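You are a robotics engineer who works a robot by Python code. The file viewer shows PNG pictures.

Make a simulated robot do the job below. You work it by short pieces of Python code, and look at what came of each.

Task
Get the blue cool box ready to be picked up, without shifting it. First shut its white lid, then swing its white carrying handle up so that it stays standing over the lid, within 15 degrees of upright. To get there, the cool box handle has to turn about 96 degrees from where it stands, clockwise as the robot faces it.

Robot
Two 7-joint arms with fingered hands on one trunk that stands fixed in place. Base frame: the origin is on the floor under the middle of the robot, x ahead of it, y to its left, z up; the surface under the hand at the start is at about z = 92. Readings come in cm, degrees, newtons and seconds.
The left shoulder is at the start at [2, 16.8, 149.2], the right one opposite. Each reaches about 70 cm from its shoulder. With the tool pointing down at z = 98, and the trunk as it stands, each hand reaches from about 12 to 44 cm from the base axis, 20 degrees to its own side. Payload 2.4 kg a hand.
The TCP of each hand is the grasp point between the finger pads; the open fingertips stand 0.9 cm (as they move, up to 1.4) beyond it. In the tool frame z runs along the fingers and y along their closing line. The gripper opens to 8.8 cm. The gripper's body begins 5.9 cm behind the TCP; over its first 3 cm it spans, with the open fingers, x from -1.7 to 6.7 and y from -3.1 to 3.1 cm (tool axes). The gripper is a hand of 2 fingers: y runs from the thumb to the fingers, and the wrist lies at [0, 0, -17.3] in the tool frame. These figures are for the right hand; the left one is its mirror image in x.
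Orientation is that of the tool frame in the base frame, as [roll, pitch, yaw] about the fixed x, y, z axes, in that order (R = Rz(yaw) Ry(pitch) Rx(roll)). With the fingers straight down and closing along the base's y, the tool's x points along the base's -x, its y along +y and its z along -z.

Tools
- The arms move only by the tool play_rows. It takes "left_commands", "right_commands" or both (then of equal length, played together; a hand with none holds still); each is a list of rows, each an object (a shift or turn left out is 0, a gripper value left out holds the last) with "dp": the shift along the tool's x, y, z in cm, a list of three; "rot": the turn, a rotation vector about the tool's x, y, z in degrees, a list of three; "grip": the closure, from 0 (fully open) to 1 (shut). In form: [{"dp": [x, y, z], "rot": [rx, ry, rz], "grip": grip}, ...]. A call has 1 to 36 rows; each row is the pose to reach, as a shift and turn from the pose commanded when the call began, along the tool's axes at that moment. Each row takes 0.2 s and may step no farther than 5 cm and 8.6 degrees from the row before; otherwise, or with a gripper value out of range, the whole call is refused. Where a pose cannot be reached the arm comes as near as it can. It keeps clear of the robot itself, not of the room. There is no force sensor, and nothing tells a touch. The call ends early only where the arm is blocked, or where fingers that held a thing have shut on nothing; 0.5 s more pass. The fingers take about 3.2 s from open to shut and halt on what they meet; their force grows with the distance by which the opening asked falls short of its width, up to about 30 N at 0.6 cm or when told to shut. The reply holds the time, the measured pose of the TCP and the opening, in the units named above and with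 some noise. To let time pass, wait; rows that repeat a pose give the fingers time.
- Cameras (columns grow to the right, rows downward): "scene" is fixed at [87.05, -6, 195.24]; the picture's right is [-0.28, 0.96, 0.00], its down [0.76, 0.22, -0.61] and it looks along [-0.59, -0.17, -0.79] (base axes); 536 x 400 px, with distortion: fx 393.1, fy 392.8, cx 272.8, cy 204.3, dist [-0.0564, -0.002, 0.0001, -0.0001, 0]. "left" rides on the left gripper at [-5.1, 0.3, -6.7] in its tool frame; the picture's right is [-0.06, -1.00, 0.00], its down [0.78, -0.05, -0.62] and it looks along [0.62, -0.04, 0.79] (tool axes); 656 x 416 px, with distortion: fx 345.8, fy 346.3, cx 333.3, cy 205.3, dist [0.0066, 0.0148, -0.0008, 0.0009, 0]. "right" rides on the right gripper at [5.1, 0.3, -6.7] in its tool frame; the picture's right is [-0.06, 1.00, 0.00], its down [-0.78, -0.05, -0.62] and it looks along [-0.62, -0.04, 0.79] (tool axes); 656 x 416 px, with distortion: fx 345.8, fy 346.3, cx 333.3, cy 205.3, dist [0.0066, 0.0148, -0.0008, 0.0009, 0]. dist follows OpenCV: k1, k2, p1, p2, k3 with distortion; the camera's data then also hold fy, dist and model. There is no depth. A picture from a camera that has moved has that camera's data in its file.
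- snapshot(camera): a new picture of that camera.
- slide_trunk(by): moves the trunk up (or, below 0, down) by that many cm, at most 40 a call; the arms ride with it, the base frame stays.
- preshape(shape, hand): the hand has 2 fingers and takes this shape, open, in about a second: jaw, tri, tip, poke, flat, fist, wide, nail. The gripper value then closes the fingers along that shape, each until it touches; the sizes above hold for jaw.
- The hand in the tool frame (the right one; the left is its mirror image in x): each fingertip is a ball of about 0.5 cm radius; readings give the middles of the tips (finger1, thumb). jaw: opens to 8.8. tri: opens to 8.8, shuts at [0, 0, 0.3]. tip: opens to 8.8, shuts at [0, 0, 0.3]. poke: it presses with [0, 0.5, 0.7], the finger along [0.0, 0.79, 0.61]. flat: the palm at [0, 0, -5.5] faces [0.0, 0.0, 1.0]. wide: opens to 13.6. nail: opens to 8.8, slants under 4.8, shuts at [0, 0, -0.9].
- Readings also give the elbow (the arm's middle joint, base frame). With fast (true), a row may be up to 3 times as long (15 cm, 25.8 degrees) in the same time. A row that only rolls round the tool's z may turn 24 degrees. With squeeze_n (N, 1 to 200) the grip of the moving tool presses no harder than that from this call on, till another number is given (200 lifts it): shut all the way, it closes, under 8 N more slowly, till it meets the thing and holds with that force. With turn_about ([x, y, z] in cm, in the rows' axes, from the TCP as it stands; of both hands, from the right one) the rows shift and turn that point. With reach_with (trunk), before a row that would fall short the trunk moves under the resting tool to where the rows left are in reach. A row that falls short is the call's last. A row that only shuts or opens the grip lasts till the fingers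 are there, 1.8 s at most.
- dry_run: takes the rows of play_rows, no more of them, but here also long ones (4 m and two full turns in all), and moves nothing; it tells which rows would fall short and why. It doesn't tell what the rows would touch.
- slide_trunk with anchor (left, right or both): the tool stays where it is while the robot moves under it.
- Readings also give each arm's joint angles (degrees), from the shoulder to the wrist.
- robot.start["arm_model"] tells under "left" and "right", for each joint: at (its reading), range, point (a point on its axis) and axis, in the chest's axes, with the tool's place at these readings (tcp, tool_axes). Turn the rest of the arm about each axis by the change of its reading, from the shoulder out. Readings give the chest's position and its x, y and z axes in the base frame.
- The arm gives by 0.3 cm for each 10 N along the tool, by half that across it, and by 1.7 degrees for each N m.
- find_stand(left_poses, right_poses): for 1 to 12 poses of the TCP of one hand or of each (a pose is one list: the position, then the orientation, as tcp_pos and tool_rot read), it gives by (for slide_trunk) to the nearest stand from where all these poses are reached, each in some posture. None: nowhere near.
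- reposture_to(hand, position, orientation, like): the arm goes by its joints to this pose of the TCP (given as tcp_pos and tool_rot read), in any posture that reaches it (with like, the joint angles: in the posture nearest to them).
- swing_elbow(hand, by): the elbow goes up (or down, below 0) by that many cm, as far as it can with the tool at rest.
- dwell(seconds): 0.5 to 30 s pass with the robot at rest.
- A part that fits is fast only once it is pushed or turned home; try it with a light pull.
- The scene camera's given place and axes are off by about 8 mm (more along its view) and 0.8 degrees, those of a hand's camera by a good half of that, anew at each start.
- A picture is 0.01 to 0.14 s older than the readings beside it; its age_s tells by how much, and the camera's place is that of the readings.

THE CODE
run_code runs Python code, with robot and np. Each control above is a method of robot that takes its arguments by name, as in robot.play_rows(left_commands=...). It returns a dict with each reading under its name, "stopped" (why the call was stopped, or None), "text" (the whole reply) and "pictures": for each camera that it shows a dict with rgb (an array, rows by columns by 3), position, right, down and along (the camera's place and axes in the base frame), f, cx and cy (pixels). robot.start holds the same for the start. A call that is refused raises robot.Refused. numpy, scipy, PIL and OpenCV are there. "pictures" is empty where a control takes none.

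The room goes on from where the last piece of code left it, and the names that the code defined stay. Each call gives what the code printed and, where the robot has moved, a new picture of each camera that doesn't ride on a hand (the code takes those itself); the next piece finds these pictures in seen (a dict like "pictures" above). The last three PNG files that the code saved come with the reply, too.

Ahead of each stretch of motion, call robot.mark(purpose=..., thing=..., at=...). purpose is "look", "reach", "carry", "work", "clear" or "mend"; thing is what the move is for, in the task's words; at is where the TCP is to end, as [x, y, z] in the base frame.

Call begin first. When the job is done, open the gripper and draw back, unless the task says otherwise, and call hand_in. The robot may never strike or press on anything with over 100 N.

Request:
begin()

```text
The code runs in /workdir/runs/start0.
t: 0.0
left_tcp_pos: [35.88, -1.48, 147.86]
left_tool_rot: [179.9, -0.1, 180.0]
left_opening: 8.78
left_shape: jaw
left_fingertips: [[0.04, 4.94, 0.25], [-0.08, -4.98, 0.27]]
left_joint angles: [108.2, 15.6, -79.7, 88.3, -72.5, 105.1, -13.4]
left_elbow: [27.03, 21.3, 158.19]
right_tcp_pos: [27.73, -32.34, 154.84]
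right_tool_rot: [-180.0, 0.0, 179.9]
right_opening: 8.8
right_shape: jaw
right_fingertips: [[0.05, 4.87, 0.34], [0.04, -4.92, 0.24]]
right_joint angles: [6.9, 137.2, 4.6, 100.7, -41.6, 91.8, 100.6]
right_elbow: [2.31, -35.07, 169.35]
trunk travel left (down, up): [-72.1, 12.9]
chest position: [0.34, -0.24, 149.17]
chest axes: [[1.0, -0.0002, -0.0045], [0.0002, 1.0, 0.0012], [0.0045, -0.0012, 1.0]]
at 0 s; pictures: scene
```

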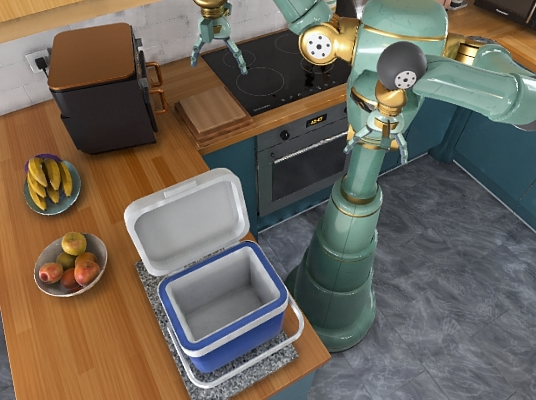

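```python
from PIL import Image
import json
print(robot.start.keys())
print(robot.start['text'])
print(json.dumps(robot.start['arm_model'], default=str)[:4000])
P={}
for c in ['scene','left','right']:
    r=robot.snapshot(camera=c)
    p=r['pictures'][c]
    P[c]=p
    print(c,{k:v for k,v in p.items() if k!='rgb'})
    im=Image.fromarray(p['rgb'])
    if c=='scene': im=im.resize((im.width*3,im.height*3),Image.LANCZOS)
    else: im=im.resize((im.width*2,im.height*2),Image.LANCZOS)
    im.save(f'{c}0.png')
```

```text
dict_keys(['stopped', 'text', 't', 'left_tcp_pos', 'left_tool_rot', 'left_opening', 'left_shape', 'left_fingertips', 'left_joint angles', 'left_elbow', 'right_tcp_pos', 'right_tool_rot', 'right_opening', 'right_shape', 'right_fingertips', 'right_joint angles', 'right_elbow', 'trunk travel left (down, up)', 'chest position', 'chest axes', 'pictures', 'arm_model'])
t: 0.0
left_tcp_pos: [35.88, -1.48, 147.86]
left_tool_rot: [179.9, -0.1, 180.0]
left_opening: 8.78
left_shape: jaw
left_fingertips: [[0.04, 4.94, 0.25], [-0.08, -4.98, 0.27]]
left_joint angles: [108.2, 15.6, -79.7, 88.3, -72.5, 105.1, -13.4]
left_elbow: [27.03, 21.3, 158.19]
right_tcp_pos: [27.73, -32.34, 154.84]
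right_tool_rot: [-180.0, 0.0, 179.9]
right_opening: 8.8
right_shape: jaw
right_fingertips: [[0.05, 4.87, 0.34], [0.04, -4.92, 0.24]]
right_joint angles: [6.9, 137.2, 4.6, 100.7, -41.6, 91.8, 100.6]
right_elbow: [2.31, -35.07, 169.35]
trunk travel left (down, up): [-72.1, 12.9]
chest position: [0.34, -0.24, 149.17]
chest axes: [[1.0, -0.0002, -0.0045], [0.0002, 1.0, 0.0012], [0.0045, -0.0012, 1.0]]
{"left": {"at": [108.22, 15.6, -79.67, 88.26, -72.5, 105.13, -13.38], "range": [[-66.0, 170.0], [-23.0, 147.0], [-147.0, 147.0], [2.0, 144.0], [-164.0, 164.0], [-115.0, 115.0], [-172.0, 172.0]], "point": [[1.61, 10.55, 0.03], [1.61, 16.96, 0.02], [9.03, 19.14, 2.48], [26.86, 21.64, 8.92], [31.13, 14.96, 11.84], [34.91, -0.97, 16.31], [34.94, -0.98, 10.81]], "axis": [[0.0, -1.0, 0.0012], [-0.3152, 0.0011, 0.949], [-0.9141, -0.2692, -0.3032], [0.3558, -0.1738, -0.9183], [-0.2223, 0.9386, -0.2637], [0.9727, 0.2319, 0.0055], [-0.006, 0.0014, 1.0]], "slides": [false, false, false, false, false, false, false], "tcp": [35.01, -1.0, -1.0], "tool_axes": [[-1.0, -0.0004, -0.006], [-0.0004, 1.0, -0.0014], [0.006, -0.0014, -1.0]]}, "right": {"at": [6.88, 137.18, 4.59, 100.72, -41.62, 91.8, 100.61], "range": [[-66.0, 170.0], [-23.0, 147.0], [-147.0, 147.0], [2.0, 144.0], [-164.0, 164.0], [-115.0, 115.0], [-172.0, 172.0]], "point": [[1.61, -10.2, 0.05], [1.61, -16.6, 0.06], [0.88, -22.11, 5.97], [1.89, -34.8, 20.25], [9.99, -35.13, 22.6], [26.66, -32.01, 23.23], [26.7, -32.01, 17.73]], "axis": [[0.0, -1.0, 0.0012], [-0.9925, -0.0001, -0.1223], [-0.0897, -0.6789, 0.7288], [-0.1623, 0.7319, 0.6618], [0.9822, 0.1841, 0.0372], [-0.1841, 0.9829, -0.0026], [0.0062, -0.0015, -1.0]], "slides": [false, false, false, false, false, false, false], "tcp": [26.77, -32.03, 5.92], "tool_axes": [[-1.0, 0.0,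 -0.0062], [0.0, 1.0, -0.0015], [0.0062, -0.0015, -1.0]]}}
scene {'position': array([ 87.05,  -6.  , 195.24]), 'right': array([-0.278 ,  0.9606,  0.    ]), 'down': array([ 0.7575,  0.2192, -0.6149]), 'along': array([-0.5906, -0.1709, -0.7886]), 'f': 393.1, 'cx': 272.8, 'cy': 204.3, 'fy': 392.8, 'dist': array([-0.0564, -0.002 ,  0.0001, -0.0001,  0.    ]), 'model': 'radial', 'age_s': 0.092}
left {'position': array([ 40.89,  -1.26, 154.7 ]), 'right': array([ 0.0639, -0.998 , -0.    ]), 'down': array([-0.7829, -0.0502,  0.6201]), 'along': array([-0.6188, -0.0396, -0.7845]), 'f': 345.8, 'cx': 333.3, 'cy': 205.3, 'fy': 346.3, 'dist': array([ 0.0066,  0.0148, -0.0008,  0.0009,  0.    ]), 'model': 'radial', 'age_s': 0.1}
right {'position': array([ 22.66, -32.04, 161.49]), 'right': array([6.280e-02, 9.981e-01, 4.000e-04]), 'down': array([ 0.7857, -0.0496,  0.6166]), 'along': array([ 0.6155, -0.0384, -0.7873]), 'f': 345.8, 'cx': 333.3, 'cy': 205.3, 'fy': 346.3, 'dist': array([ 0.0066,  0.0148, -0.0008,  0.0009,  0.    ]), 'model': 'radial', 'age_s': 0.079}
at 0 s; pictures: scene0.png, left0.png, right0.png
```

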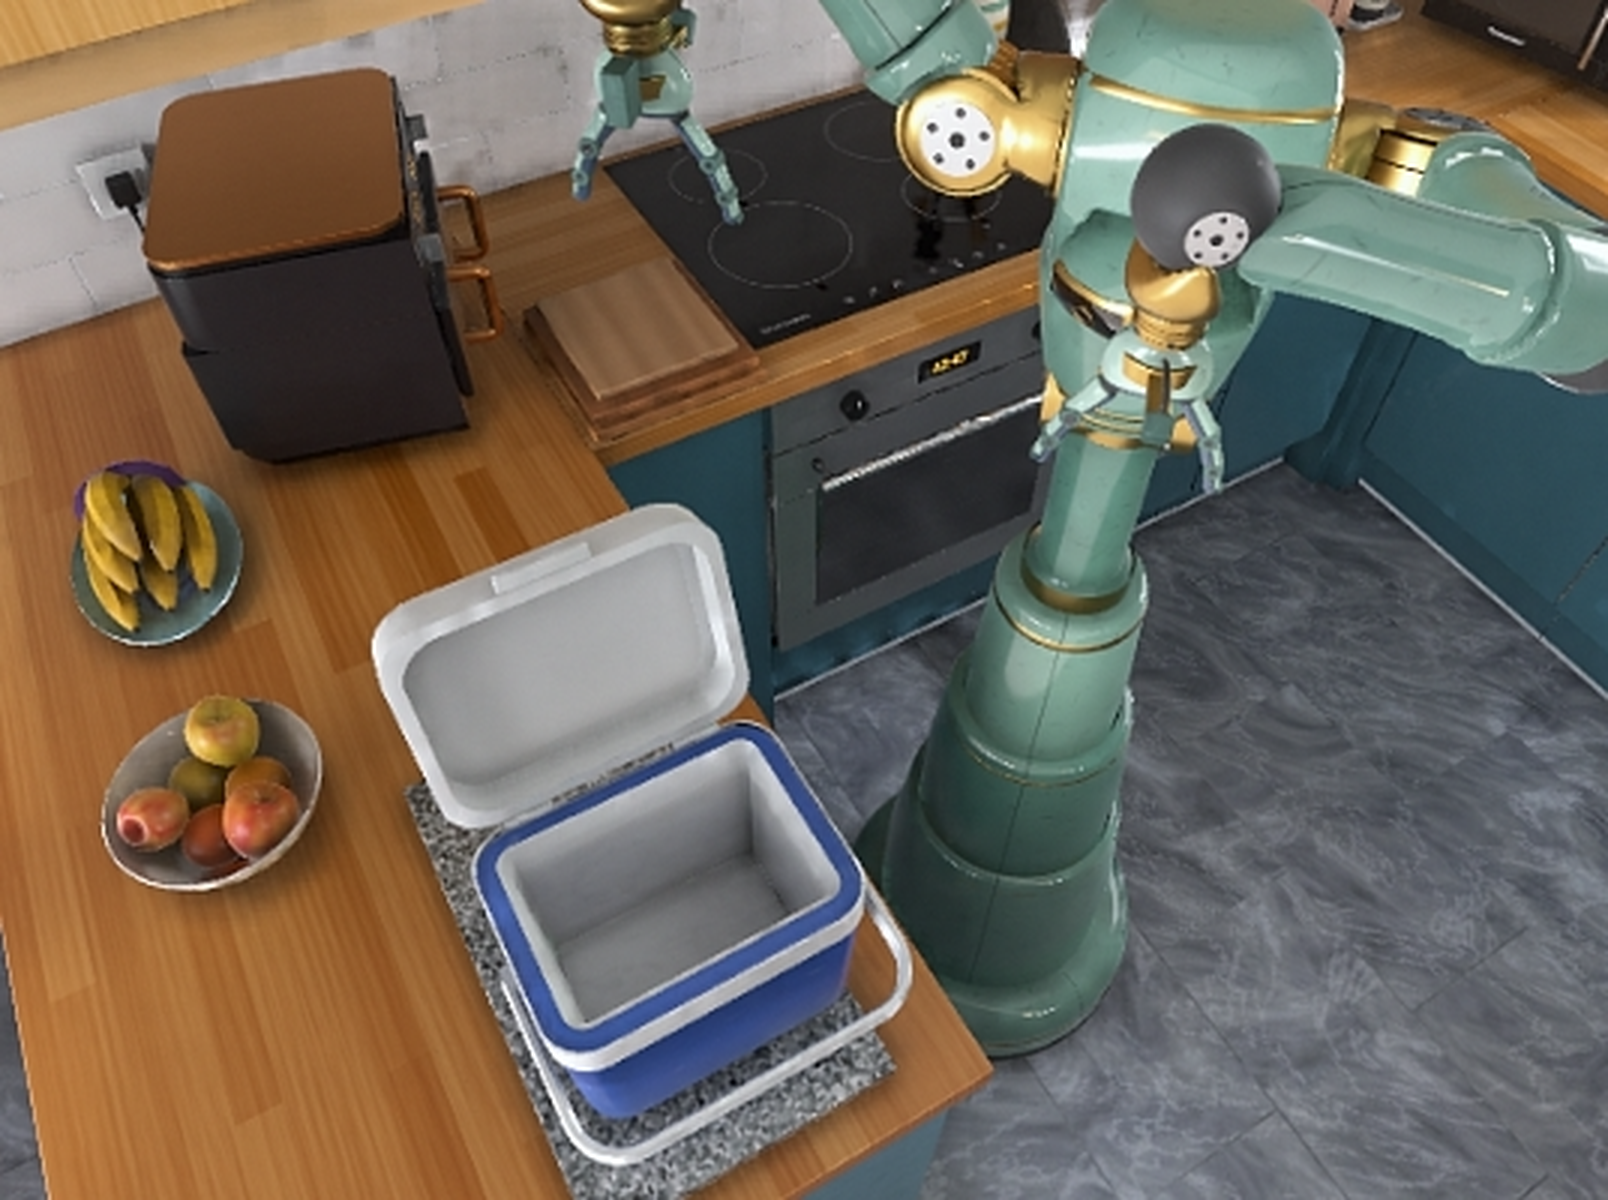

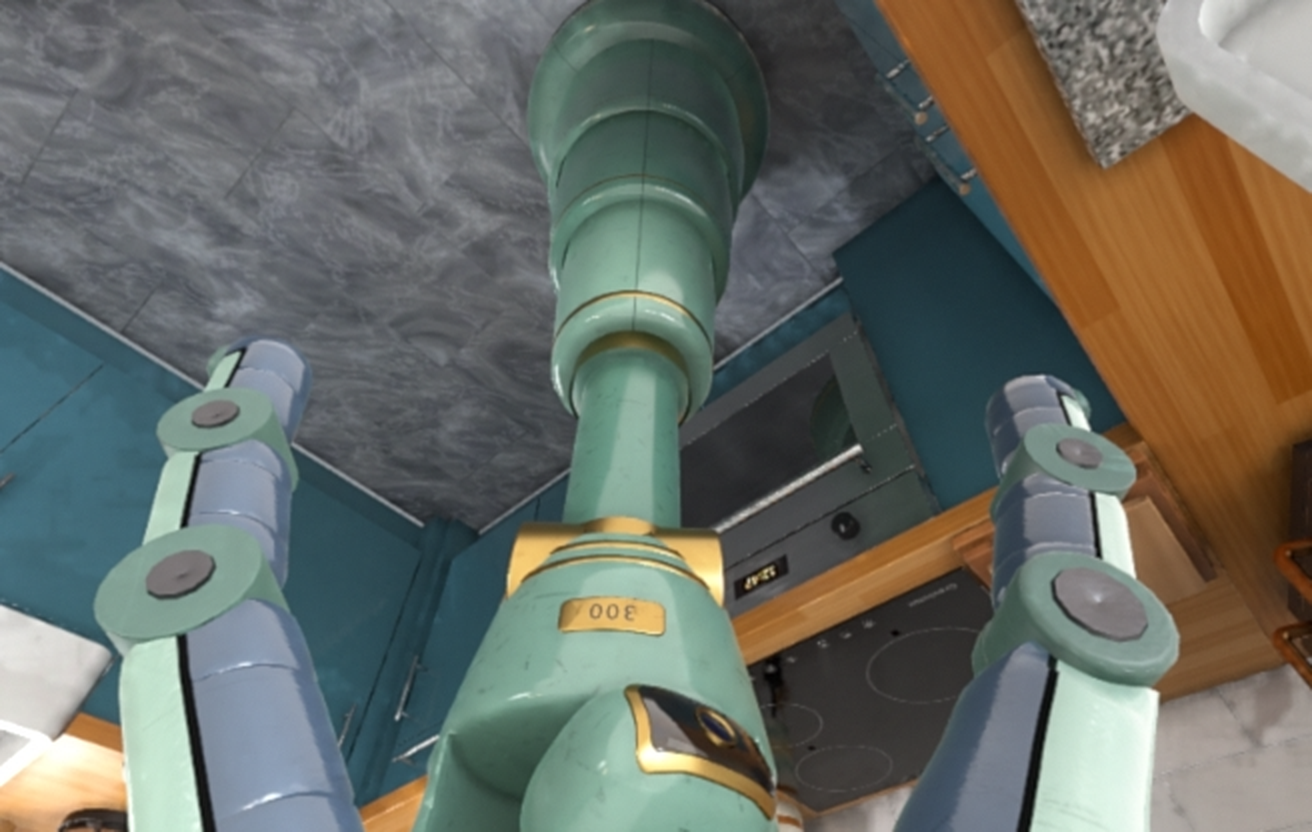

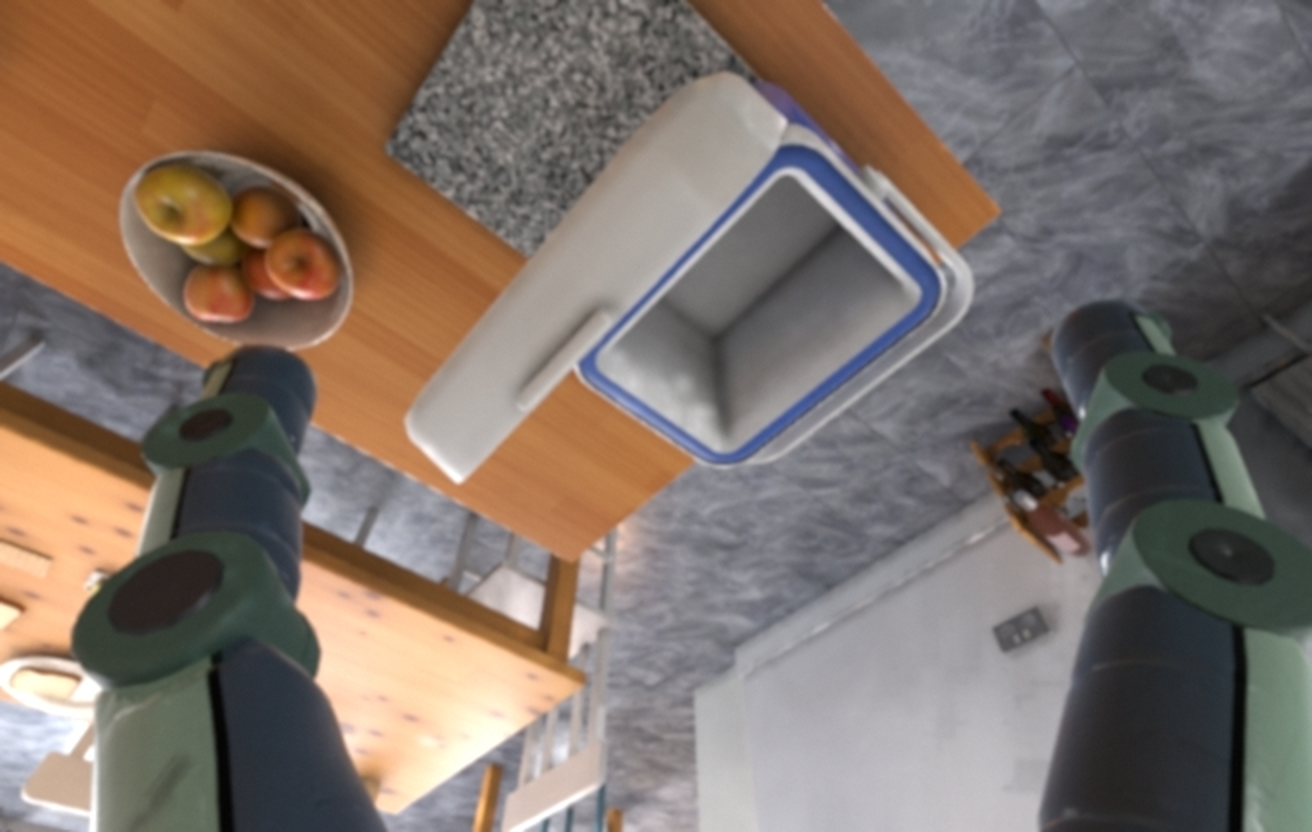

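```python
import cv2
from PIL import ImageDraw
def crop(p,box,s,name,grid=10,pts=None):
    x0,y0,x1,y1=box
    im=Image.fromarray(p['rgb']).crop(box).resize(((x1-x0)*s,(y1-y0)*s),Image.BICUBIC)
    d=ImageDraw.Draw(im)
    if grid:
      for x in range((x0//grid+1)*grid,x1,grid):
        X=(x-x0+0.5)*s; d.line([(X,0),(X,8)],fill=(255,255,0)); d.text((X+2,8),str(x),fill=(255,255,0))
      for y in range((y0//grid+1)*grid,y1,grid):
        Y=(y-y0+0.5)*s; d.line([(0,Y),(8,Y)],fill=(255,255,0)); d.text((10,Y-5),str(y),fill=(255,255,0))
    if pts is not None:
      for u,v in pts:
        X=(u-x0+0.5)*s;Y=(v-y0+0.5)*s
        d.ellipse([X-1.5,Y-1.5,X+1.5,Y+1.5],fill=(255,0,0))
    im.save(name)
def KK(p): return np.array([[p['f'],0,p['cx']],[0,p['fy'],p['cy']],[0,0,1]])
def Rc(p): return np.array([p['right'],p['down'],p['along']],float).T
def ray(p,u,v):
    q=cv2.undistortPoints(np.array([[[u,v]]],float),KK(p),np.array(p['dist'],float))[0,0]
    d=Rc(p)@np.array([q[0],q[1],1]); return np.array(p['position'],float),d/np.linalg.norm(d)
def proj(p,X):
    X=np.atleast_2d(np.array(X,float)); c=(X-p['position'])@Rc(p)
    return cv2.projectPoints(c,np.zeros(3),np.zeros(3),KK(p),np.array(p['dist'],float))[0][:,0]
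def onz(p,u,v,z):
    o,d=ray(p,u,v); return o+d*(z-o[2])/d[2]
def tri(*obs):
    A=np.zeros((3,3));b=np.zeros(3);rs=[]
    for p,u,v in obs:
        o,d=ray(p,u,v);M=np.eye(3)-np.outer(d,d);A+=M;b+=M@o;rs.append((o,M))
    X=np.linalg.solve(A,b)
    return X.round(2),[round(float(np.linalg.norm(M@(X-o))),2) for o,M in rs]
crop(P['scene'],(115,155,335,400),6,'a.png')
crop(P['right'],(185,0,515,260),5,'b.png')
crop(P['left'],(490,0,656,120),6,'c.png')
```

```text
at 0 s; pictures: a.png, b.png, c.png
```

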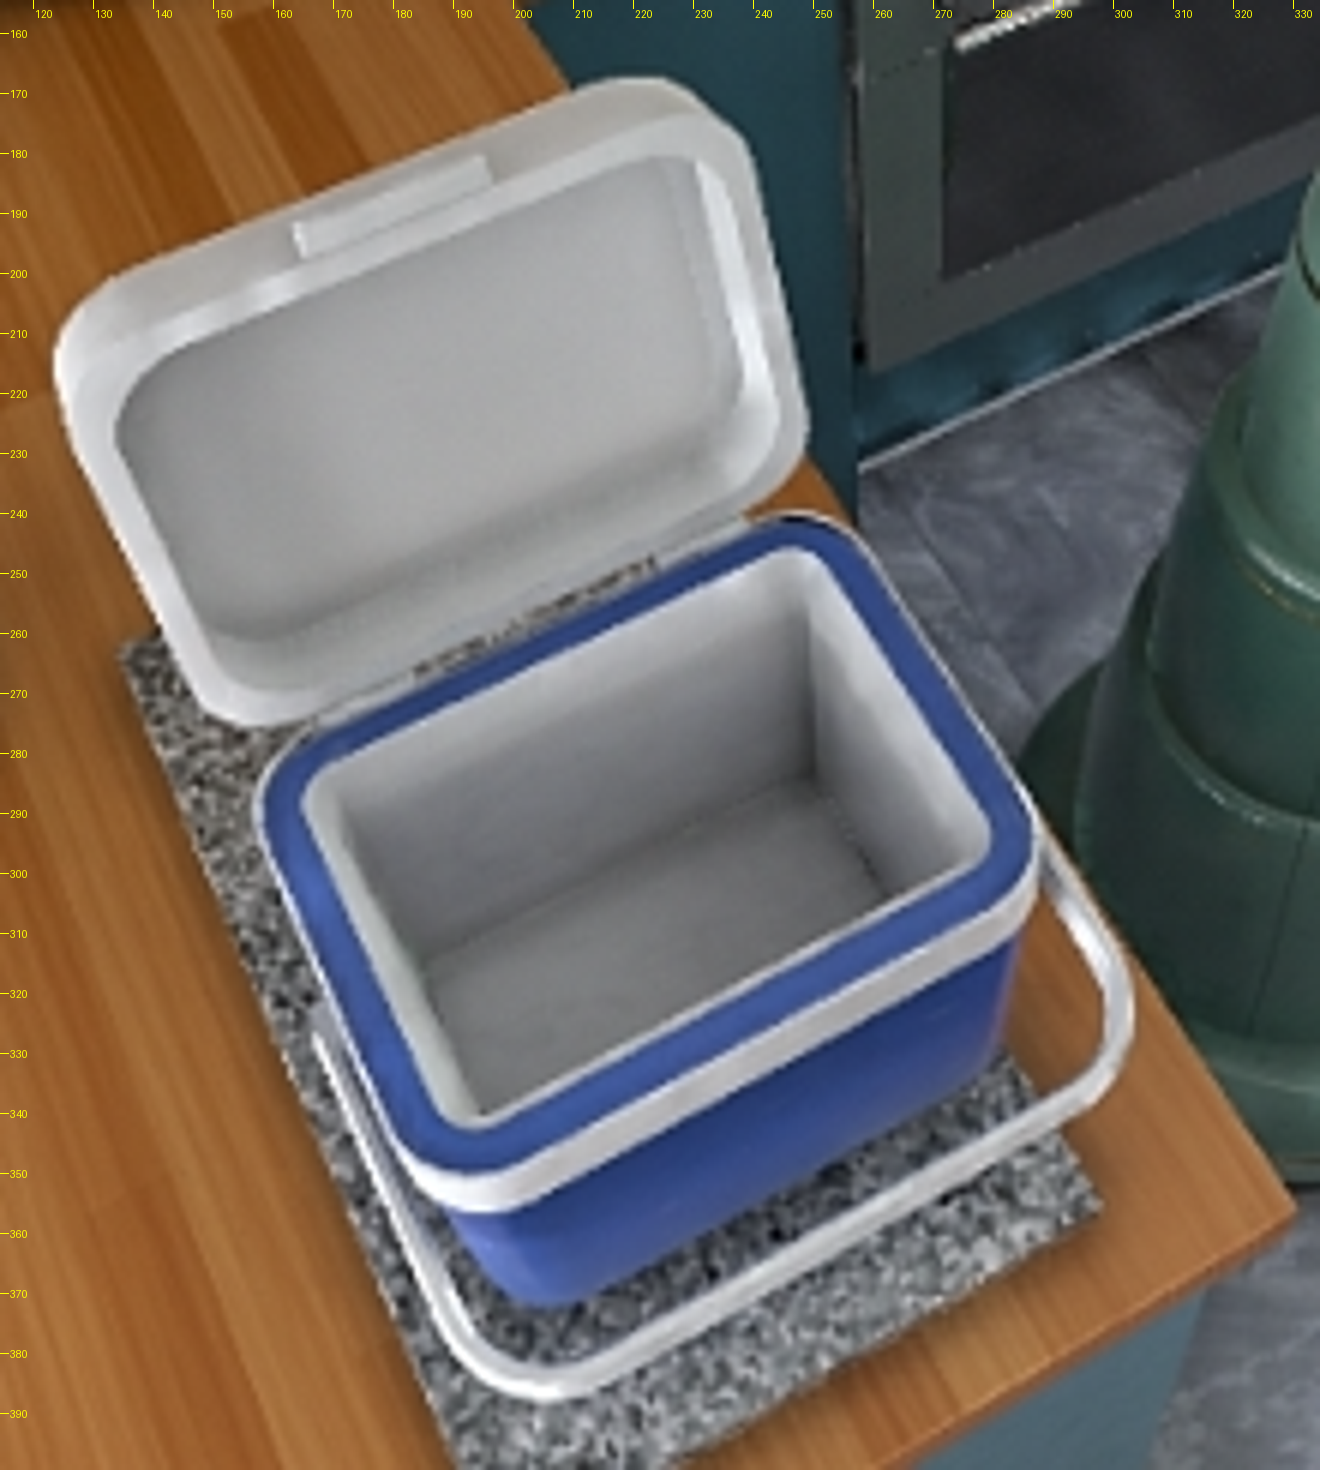

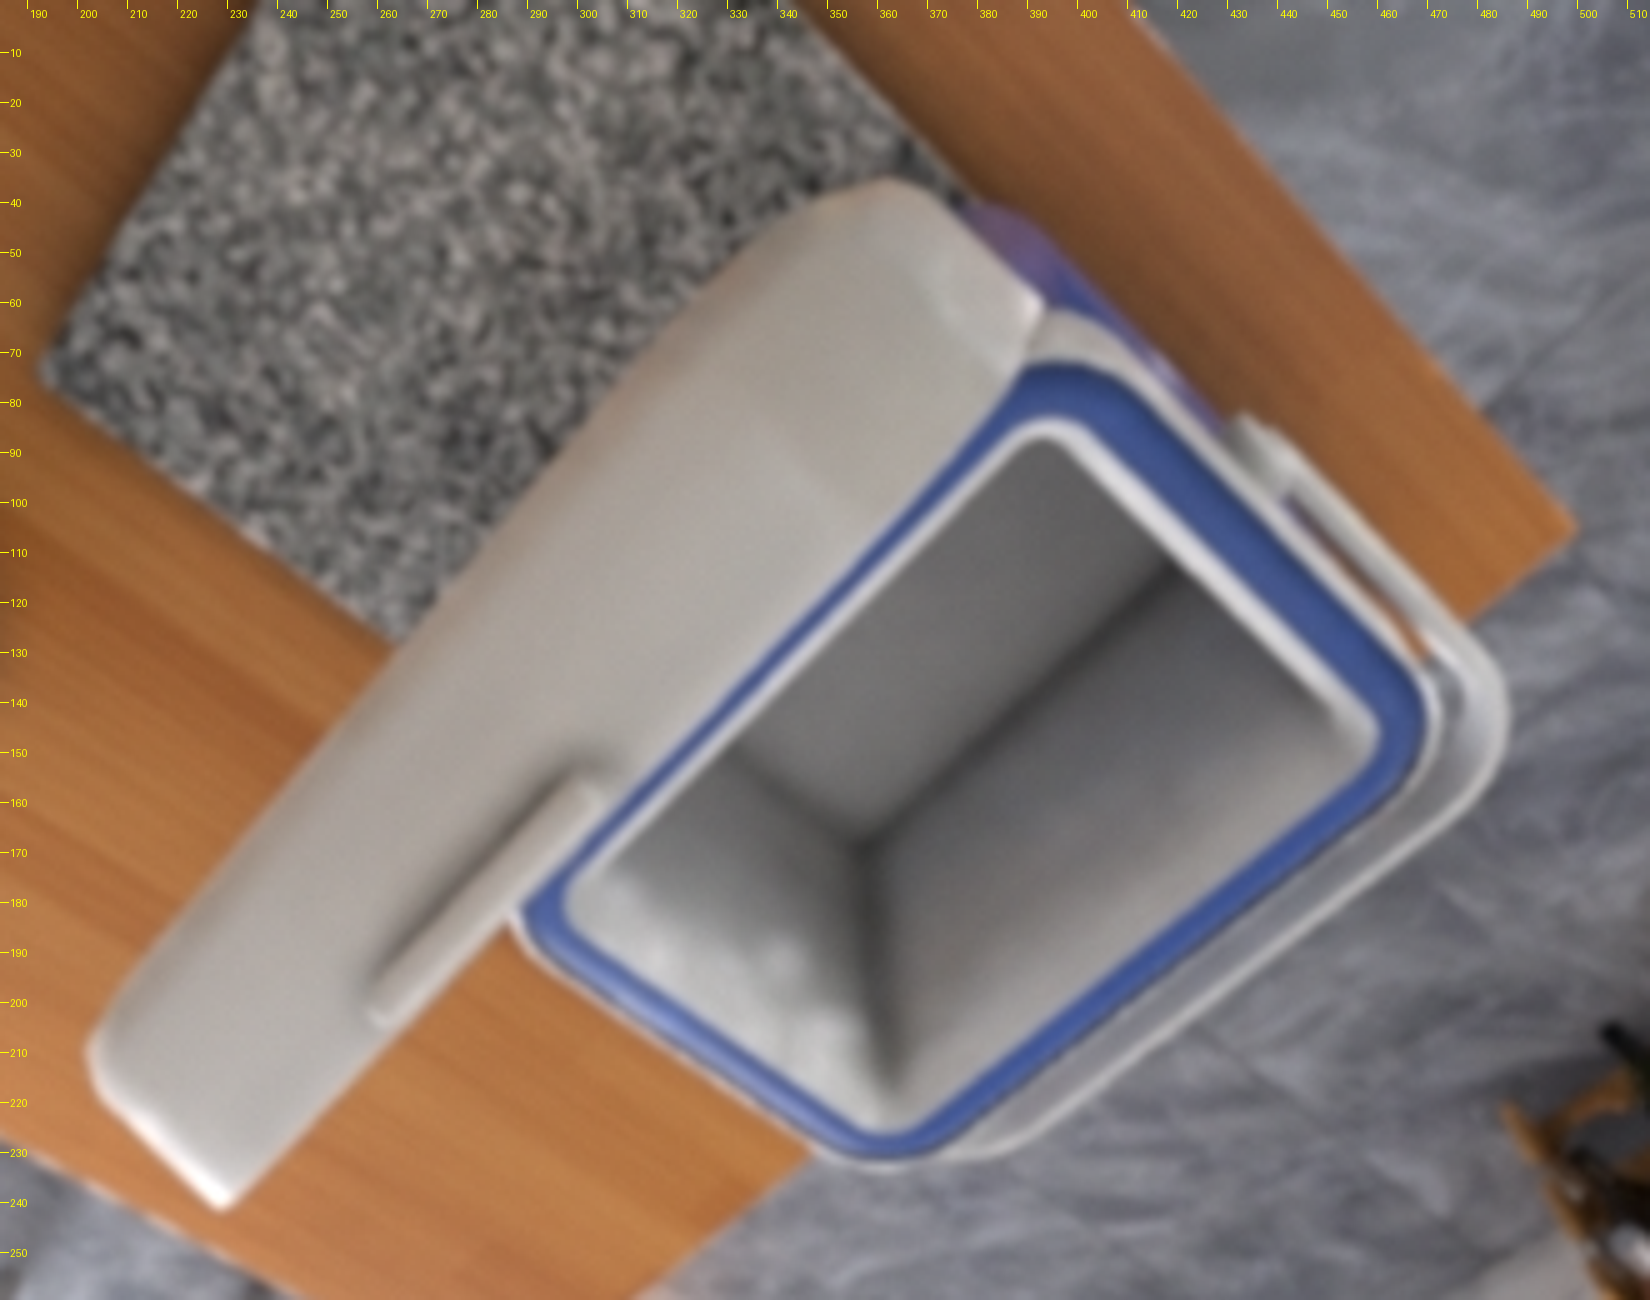

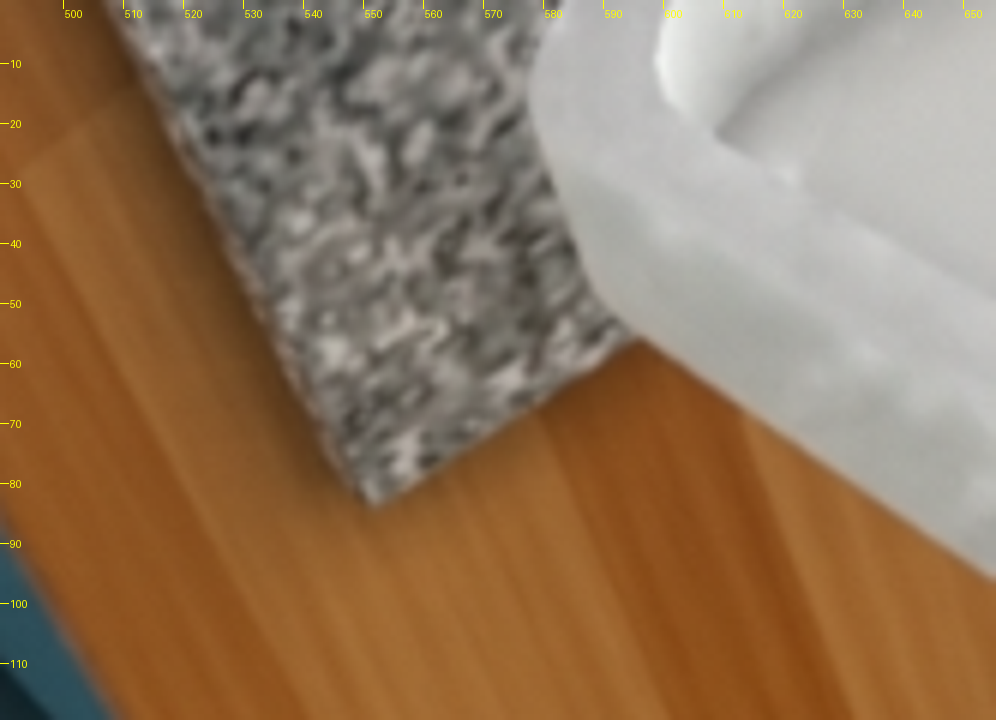

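```python
S=P['scene'];Rr=P['right'];L=P['left']
pairs={'counter':((330.3,356.3),(500,104.5)),'granite':((134,263),(192,76)),
'A':((247.5,245.7),(394,83)),'B':((279.5,294),(460.5,146)),'C':((192,342.5),(361,226.5)),'D':((164.8,287),(297,180)),
'tabN':((195,180.7),(302,157)),'tabF':((163.5,192.3),(260,203))}
T={}
for k,(a,b) in pairs.items():
    T[k],e=tri((S,*a),(Rr,*b)); print(k,T[k],e)
for a,b in ['AB','BC','CD','DA']:
    d=T[b]-T[a];print(a,b,np.linalg.norm(d),np.degrees(np.arctan2(d[1],d[0])))
print(onz(S,330.3,356.3,92),onz(Rr,500,104.5,92))
print(onz(S,330.3,356.3,90),onz(Rr,500,104.5,90))
# check scene cam vs fingertips
from scipy.spatial.transform import Rotation as Rot
def Rm(rpy): return Rot.from_euler('xyz',rpy,degrees=True).as_matrix()
st=robot.start
pts=[]
for h in ['left','right']:
    R_=Rm(st[h+'_tool_rot']);
    for t in st[h+'_fingertips']:
        X=np.array(st[h+'_tcp_pos'])+R_@np.array(t); pts.append(proj(S,X)[0]); print(h,X,pts[-1])
crop(S,(180,30,260,90),12,'a.png',pts=pts)
crop(S,(335,120,415,180),12,'b.png',pts=pts)
```

```text
counter [53.03  0.19 91.88] [0.57, 0.57]
granite [ 43.01 -61.51  92.4 ] [0.44, 0.44]
A [ 39.62 -25.38 113.6 ] [0.73, 0.73]
B [ 49.82 -14.62 113.82] [0.58, 0.58]
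C [ 65.59 -29.66 113.42] [0.1, 0.1]
D [ 55.24 -40.65 112.59] [0.42, 0.42]
tabN [ 39.06 -36.44 133.19] [0.46, 0.46]
tabF [ 44.03 -41.33 133.42] [0.42, 0.42]
A B 14.827879147066179 46.53043918201478
B C 21.795744997590702 -43.64271032658477
C D 15.119242705902964 -133.28217849577433
D A 21.867267776290664 135.64916363654444
[53.37166268 -0.31181407 92.        ] [52.75791278  0.66998029 92.        ]
[52.7192346  -0.20162062 90.        ] [53.62416441  1.61141014 90.        ]
left [ 35.83957878   3.46042881 147.61869248] [410.24517003 160.51913391]
left [ 35.95951347  -6.45952118 147.58116947] [352.26525164 149.50720109]
right [ 27.68849983 -27.46992015 154.5       ] [250.09152753  68.77917643]
right [ 27.68141305 -37.25992269 154.6       ] [200.13859695  60.25333789]
at 0 s; pictures: a.png, b.png
```

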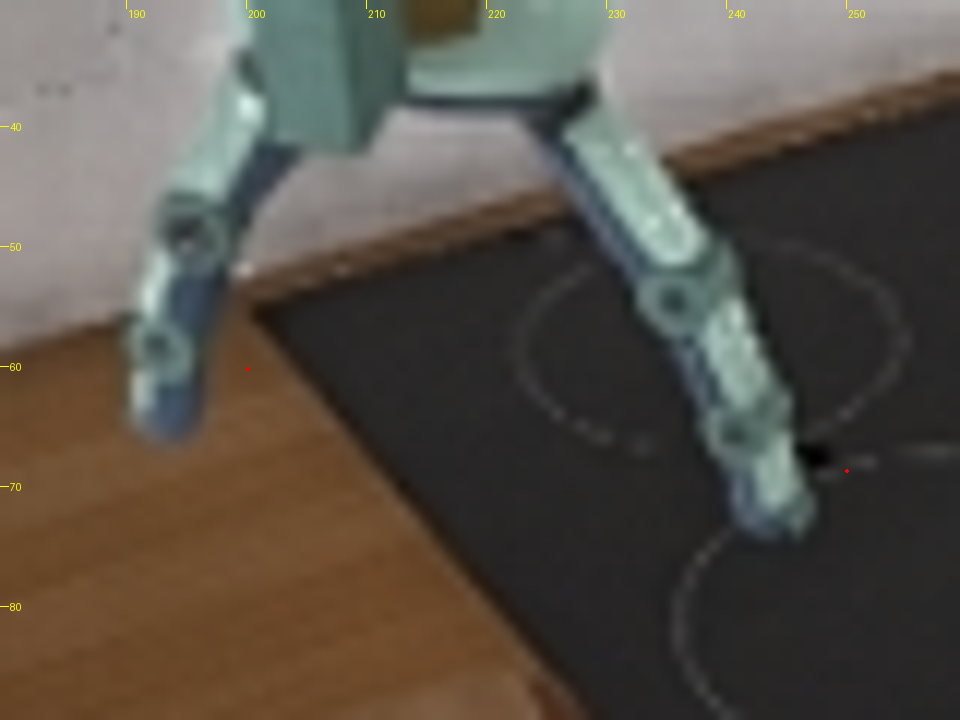

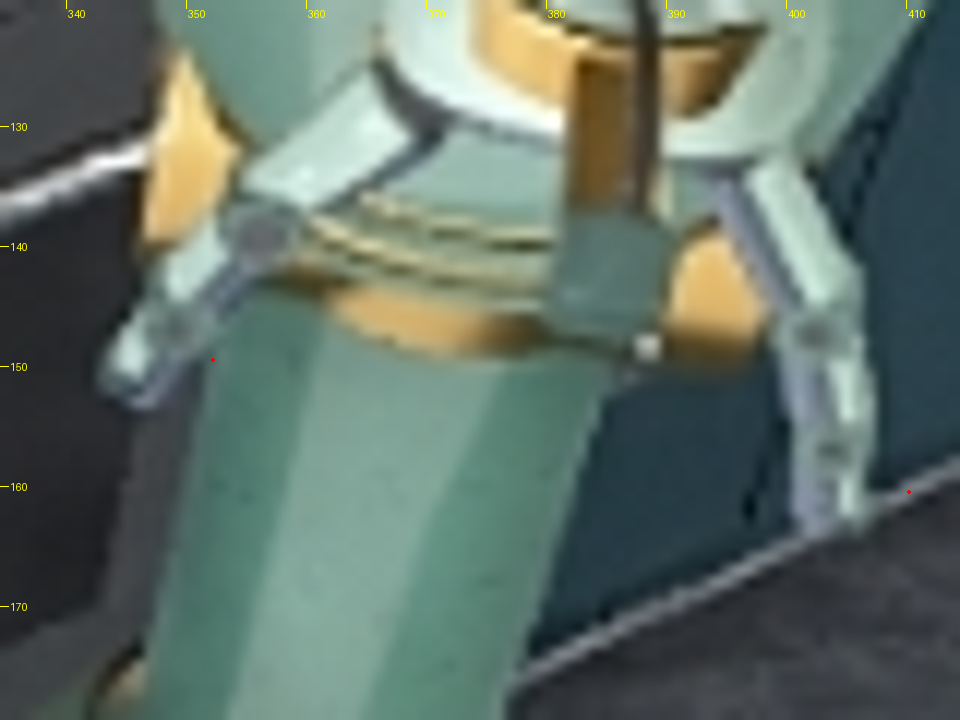

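```python
from scipy.optimize import least_squares
def adj(p,x):
    q=dict(p); R_=Rc(p)@Rot.from_rotvec(np.radians(x[3:6])).as_matrix()
    q['position']=np.array(p['position'])+Rc(p)@x[:3]; q['right'],q['down'],q['along']=R_.T; return q
tips={}
for h in ['left','right']:
    R_=Rm(st[h+'_tool_rot'])
    tips[h]=np.array([np.array(st[h+'_tcp_pos'])+R_@np.array(t) for t in st[h+'_fingertips']])
print(proj(Rr,tips['right']),proj(L,tips['left']))
crop(Rr,(60,130,656,260),3,'a.png',pts=proj(Rr,tips['right']),grid=20)
crop(L,(60,130,656,260),3,'b.png',pts=proj(L,tips['left']),grid=20)
obsS={'left':np.array([(403.3,161.5),(345.8,150.8)]),'right':np.array([(243.6,71.3),(193.5,63.2)])}
keys=list(pairs)
def res(x):
    s=adj(S,x[:6]);r=adj(Rr,x[6:12]);X=x[12:].reshape(-1,3)
    out=[x[:3]/np.array([.5,.5,.9]),x[3:6]/.6,x[6:9]/.3,x[9:12]/.35]
    for h in tips: out.append(((proj(s,tips[h])-obsS[h])/.7).ravel())
    for k,Xk in zip(keys,X):
        sg=1.0 if k in('counter','granite') else 1.3
        out+= [(proj(s,Xk)[0]-pairs[k][0])/sg,(proj(r,Xk)[0]-pairs[k][1])/sg]
    z=X[2:6,2]; out.append((z-z.mean())/.1); out.append([(X[6,2]-X[7,2])/.1])
    return np.concatenate(out)
x0=np.concatenate([np.zeros(12)]+[T[k] for k in keys])
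f=least_squares(res,x0);print(f.cost,f.x[:12].round(2))
for k,X in zip(keys,f.x[12:].reshape(-1,3)):print(k,X.round(2))
xs,xr=f.x[:6],f.x[6:12]
S2=adj(S,xs);R2=adj(Rr,xr)
```

```text
[[534.54684142 180.99723181]
 [138.59221204 203.45414543]] [[127.79405616 177.62507587]
 [524.86758108 193.67712961]]
4.044303833399619 [ 0.2  -0.09 -0.27  0.19  0.63  0.55 -0.   -0.02  0.13 -0.01  0.04 -0.19]
counter [52.8   0.68 91.69]
granite [ 42.47 -60.25  94.24]
A [ 39.26 -24.85 113.75]
B [ 49.53 -14.17 113.75]
C [ 65.06 -29.35 113.75]
D [ 54.52 -40.02 113.71]
tabN [ 38.5  -35.87 133.89]
tabF [ 43.46 -40.71 133.9 ]
at 0 s; pictures: a.png, b.png
```

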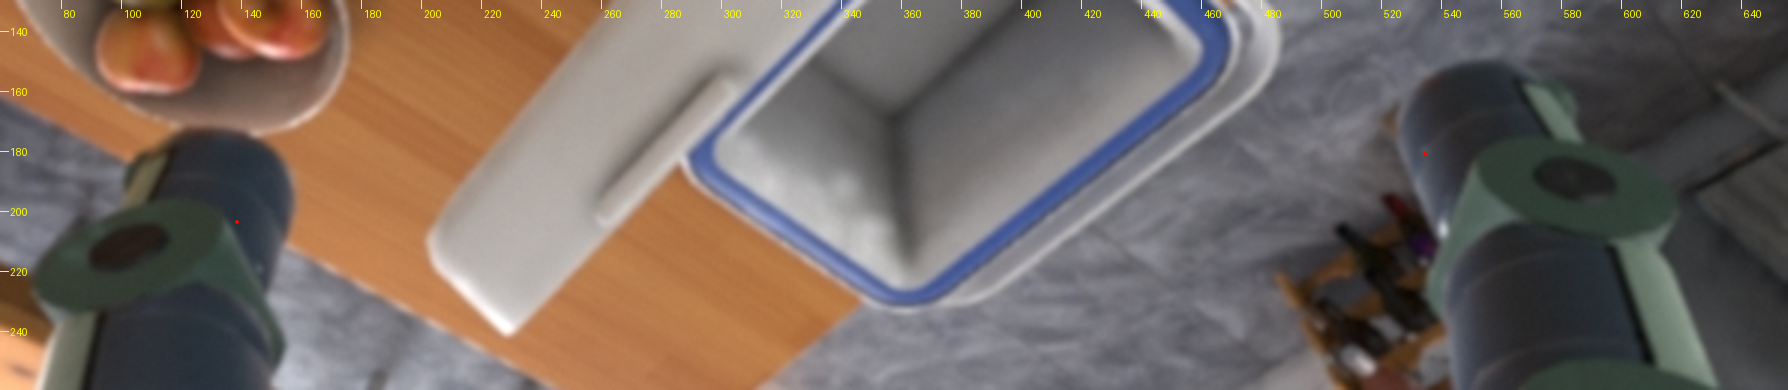

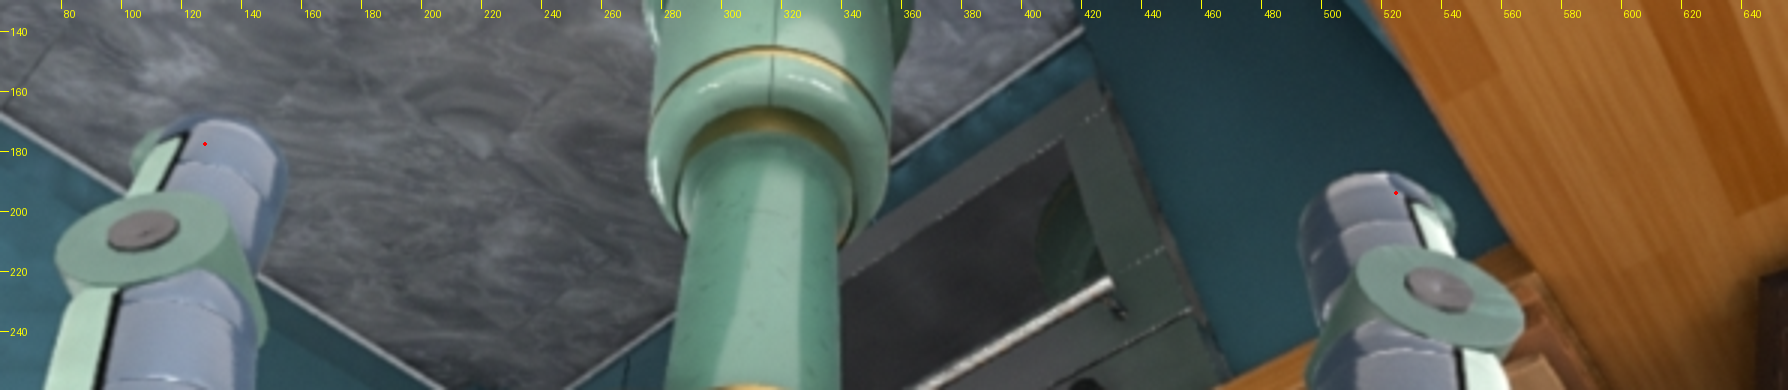

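```python
XX=f.x[12:].reshape(-1,3)
C0=XX[2:6].mean(0);C0[2]=0
d=(XX[4]-XX[3]+XX[5]-XX[2]);h1=np.degrees(np.arctan2(d[1],d[0]))
d=(XX[3]-XX[2]+XX[4]-XX[5]);h2=np.degrees(np.arctan2(d[1],d[0]))
print(C0,h1,h2)
hd=np.radians(-44.4)
E=np.array([[np.cos(hd),np.sin(hd),0],[-np.sin(hd),np.cos(hd),0],[0,0,1]]).T
def tob(X): return (np.array(X)-C0)@E
def frb(Q): return np.array(Q,float)@E.T+C0
def onb(p,u,v,ax,val):
    o,d=ray(p,u,v);o=tob(o);d=d@E;return (o+d*(val-o[ax])/d[ax]).round(2)
def sc(X,Y): return 115+X/6-.5,155+Y/6-.5
def rc(X,Y): return 185+X/5-.5,Y/5-.5
print('tab',tob(XX[6]),tob(XX[7]))
print('outer rim scene')
for q in [(600,610),(940,660),(760,1025),(320,985)]: print(onb(S2,*sc(*q),2,113.75))
print('outer rim right')
for q in [(1300,530),(1200,950),(680,1060)]: print(onb(R2,*rc(*q),2,113.75))
print('handle bar: b,z line intersections')
for a in [-8,0,8]:
    pass
def bz(p,uv):
    o,d=ray(p,*uv);o=tob(o);d=d@E;return o,d
def inter(p1,u1,p2,u2):
    o1,d1=bz(p1,u1);o2,d2=bz(p2,u2)
    t=np.linalg.solve(np.array([d1[1:],-d2[1:]]).T,o2[1:]-o1[1:]);return (o1+t[0]*d1).round(2),(o2+t[1]*d2).round(2)
print(inter(S2,sc(830,1240),R2,rc(1250,950)))
print(inter(S2,sc(680,1328),R2,rc(1080,1085)))
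print(inter(S2,sc(1000,1140),R2,rc(1400,835)))
print('lid top-front edge (outer)',inter(S2,sc(350,180),R2,rc(420,620)))
print('lid front rim edge',inter(S2,sc(550,160),R2,rc(800,600)))
print('cams',tob(S2['position']),tob(R2['position']))
print('shoulders',tob([2,16.8,149.2]),tob([2,-16.8,149.2]),'tcp',tob(st['left_tcp_pos']),tob(st['right_tcp_pos']))
print('pivot',onb(R2,*rc(1265,445),1,0),onb(S2,*sc(320,1035),1,0))
for z in [108,109,110,111]: print(z,onb(S2,*sc(1085,925),2,z),onb(S2,*sc(400,1230),2,z),onb(R2,*rc(1420,600),2,z))
print('hinge',onb(S2,*sc(540,610),2,113.75))
```

```text
[ 52.09378108 -27.09644717   0.        ] -44.575903561963614 45.73780421313963
tab [ -3.57329534 -15.77373037 133.88735036] [  3.35452157 -15.76389556 133.90378355]
outer rim scene
[ -2.39  -8.95 113.75]
[-13.01  -0.17 113.75]
[-2.0000e-02  9.4400e+00  1.1375e+02]
[ 13.08   0.2  113.75]
outer rim right
[-13.3    0.47 113.75]
[ -1.95   9.74 113.75]
[ 13.24  -0.45 113.75]
handle bar: b,z line intersections
(array([  0.77,  15.6 , 107.52]), array([ -1.17,  15.6 , 107.52]))
(array([  6.88,  15.66, 107.6 ]), array([  7.58,  15.66, 107.6 ]))
(array([ -6.45,  15.59, 107.61]), array([ -7.99,  15.59, 107.61]))
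lid top-front edge (outer) (array([  0.48, -19.52, 131.1 ]), array([ -2.94, -19.52, 131.1 ]))
lid front rim edge (array([ -5.72, -15.03, 133.05]), array([ -8.54, -15.03, 133.05]))
cams [ 10.083312    39.71269438 195.51128204] [-17.52204112 -24.08514402 161.37505925]
shoulders [-66.50337287  -3.68596997 149.2       ] [-42.99468462 -27.692252   149.2       ] tcp [-29.50719261   6.95806343 147.86      ] [-13.73853427 -20.79281969 154.84      ]
pivot [-13.84   0.   108.93] [ 13.96   0.   109.53]
108 [-13.61  10.12 108.  ] [ 14.2    7.63 108.  ] [-13.87   8.31 108.  ]
109 [-13.34  10.46 109.  ] [ 14.15   8.   109.  ] [-13.94   7.71 109.  ]
110 [-13.06  10.8  110.  ] [ 14.1    8.37 110.  ] [-14.01   7.1  110.  ]
111 [-12.79  11.13 111.  ] [ 14.06   8.73 111.  ] [-14.07   6.49 111.  ]
hinge [ -0.31 -10.16 113.75]
at 0 s; pictures: none, as the robot has not moved
```

```python
HB,HZ=-10.2,113.75
PZ,HR=109.2,15.7
def rr(ha,hb,r,n=8):
    out=[]
    for sa,sb,a0 in [(1,1,0),(-1,1,90),(-1,-1,180),(1,-1,270)]:
        for t in np.radians(np.linspace(a0,a0+90,n)): out.append([sa*(ha-r)+r*np.cos(t),sb*(hb-r)+r*np.sin(t)])
    out=np.array(out+[out[0]]);o=[]
    for p,q in zip(out[:-1],out[1:]):
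        m=max(1,int(np.linalg.norm(q-p)/.5));o+=[p+(q-p)*i/m for i in range(m)]
    return np.array(o)
def lidax(th):
    t=np.radians(th);return np.array([0,np.cos(t),np.sin(t)]),np.array([0,-np.sin(t),np.cos(t)])
def lidpt(th,a,rho,n):
    r_,n_=lidax(th);return np.array([a,HB,HZ])+rho*r_+n*n_
def model(th,ha):
    o=rr(13.15,9.4,3.5);pts=[[a,b,HZ] for a,b in o]
    pts+=[lidpt(th,a,b-HB,0) for a,b in o]
    pts+=[lidpt(th,a,b-HB,4.8) for a,b in rr(12.5,8.8,3.2)]
    r_,_=lidax(ha)
    pts+=[np.array([a,0,PZ])+b*r_ for a,b in rr(14,HR,4) if b>=0]
    return frb(np.array(pts))
M=model(104,-6)
crop(S,(115,155,335,400),6,'a.png',pts=proj(S2,M))
crop(Rr,(185,0,515,260),5,'b.png',pts=proj(R2,M))
crop(L,(490,0,656,120),6,'c.png',pts=proj(L,M))

AM=st['arm_model']
def fk(h,q,chest=None):
    m=AM[h];R_=np.eye(3);t=np.zeros(3);ps=[]
    for i in range(7):
        p=np.array(m['point'][i]);ps.append(R_@p+t)
        Ri=Rot.from_rotvec(np.array(m['axis'][i])*np.radians(q[i]-m['at'][i])).as_matrix()
        t=R_@(p-Ri@p)+t;R_=R_@Ri
    c=np.array(st['chest position'] if chest is None else chest);A=np.array(st['chest axes']).T
    return c+A@(R_@np.array(m['tcp'])+t),A@R_@np.array(m['tool_axes']).T,[c+A@p for p in ps]
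def ik(h,X,R_,q0,chest=None,w=0.02):
    lo,hi=np.array(AM[h]['range']).T
    def r(q):
        p,Q,_=fk(h,q,chest);return np.concatenate([p-X,np.degrees(Rot.from_matrix(Q.T@R_).as_rotvec())*.3,w*.1*(q-q0)])
    s=least_squares(r,np.clip(q0,lo+1,hi-1),bounds=(lo,hi));return s.x,np.linalg.norm(s.fun[:6])
def lidpose(th,psi,a=-11.2,rho=15,n=2.4):
    r_,n_=lidax(th);e1=np.array([1.,0,0]);s=np.radians(psi)
    z=np.cos(s)*e1-np.sin(s)*r_;y=-n_;x=np.cross(y,z)
    return frb(lidpt(th,a,rho,n)),E@np.array([x,y,z]).T
def rpy(R_): return Rot.from_matrix(R_).as_euler('xyz',degrees=True)
for psi in [40,60]:
  q=np.array(st['right_joint angles'],float)
  for th,ps in [(104,psi),(80,psi*.75),(55,psi*.5),(30,psi*.25),(10,0)]:
    X,R_=lidpose(th,ps);q,e=ik('right',X,R_,q);print(th,X.round(1),q.round(0),round(e,2),fk('right',q)[2][3].round(0))
```

```text
104 [ 32.8 -30.8 127.7] [-48. 147.  -4. 140.  16. -68.  90.] 0.01 [ 21. -32. 162.]
80 [ 37.1 -26.4 128.9] [-65. 147.  29. 127.  42. -93.  53.] 0.0 [ 24. -30. 157.]
55 [ 41.6 -21.8 127.4] [-66. 147.  35. 122.  42. -92.  23.] 6.28 [ 24. -30. 157.]
30 [ 45.2 -18.1 123.3] [-66. 147.  31. 120.  31. -83.  -3.] 12.23 [ 24. -30. 157.]
10 [ 47.  -16.3 118.7] [-66. 147.  26. 119.  19. -73. -22.] 15.69 [ 24. -31. 156.]
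104 [ 32.8 -30.8 127.7] [-35. 147. -13. 134.  19. -32.  83.] 0.0 [ 17. -32. 166.]
80 [ 37.1 -26.4 128.9] [-56. 147.  25. 125.  57. -74.  45.] 0.0 [ 23. -31. 160.]
55 [ 41.6 -21.8 127.4] [-66. 147.  38. 118.  52. -89.  20.] 5.65 [ 24. -30. 157.]
30 [ 45.2 -18.1 123.3] [-66. 147.  33. 119.  36. -83.  -3.] 12.36 [ 24. -30. 157.]
10 [ 47.  -16.3 118.7] [-66. 147.  26. 119.  19. -73. -22.] 15.69 [ 24. -31. 156.]
at 0 s; pictures: a.png, b.png, c.png
```

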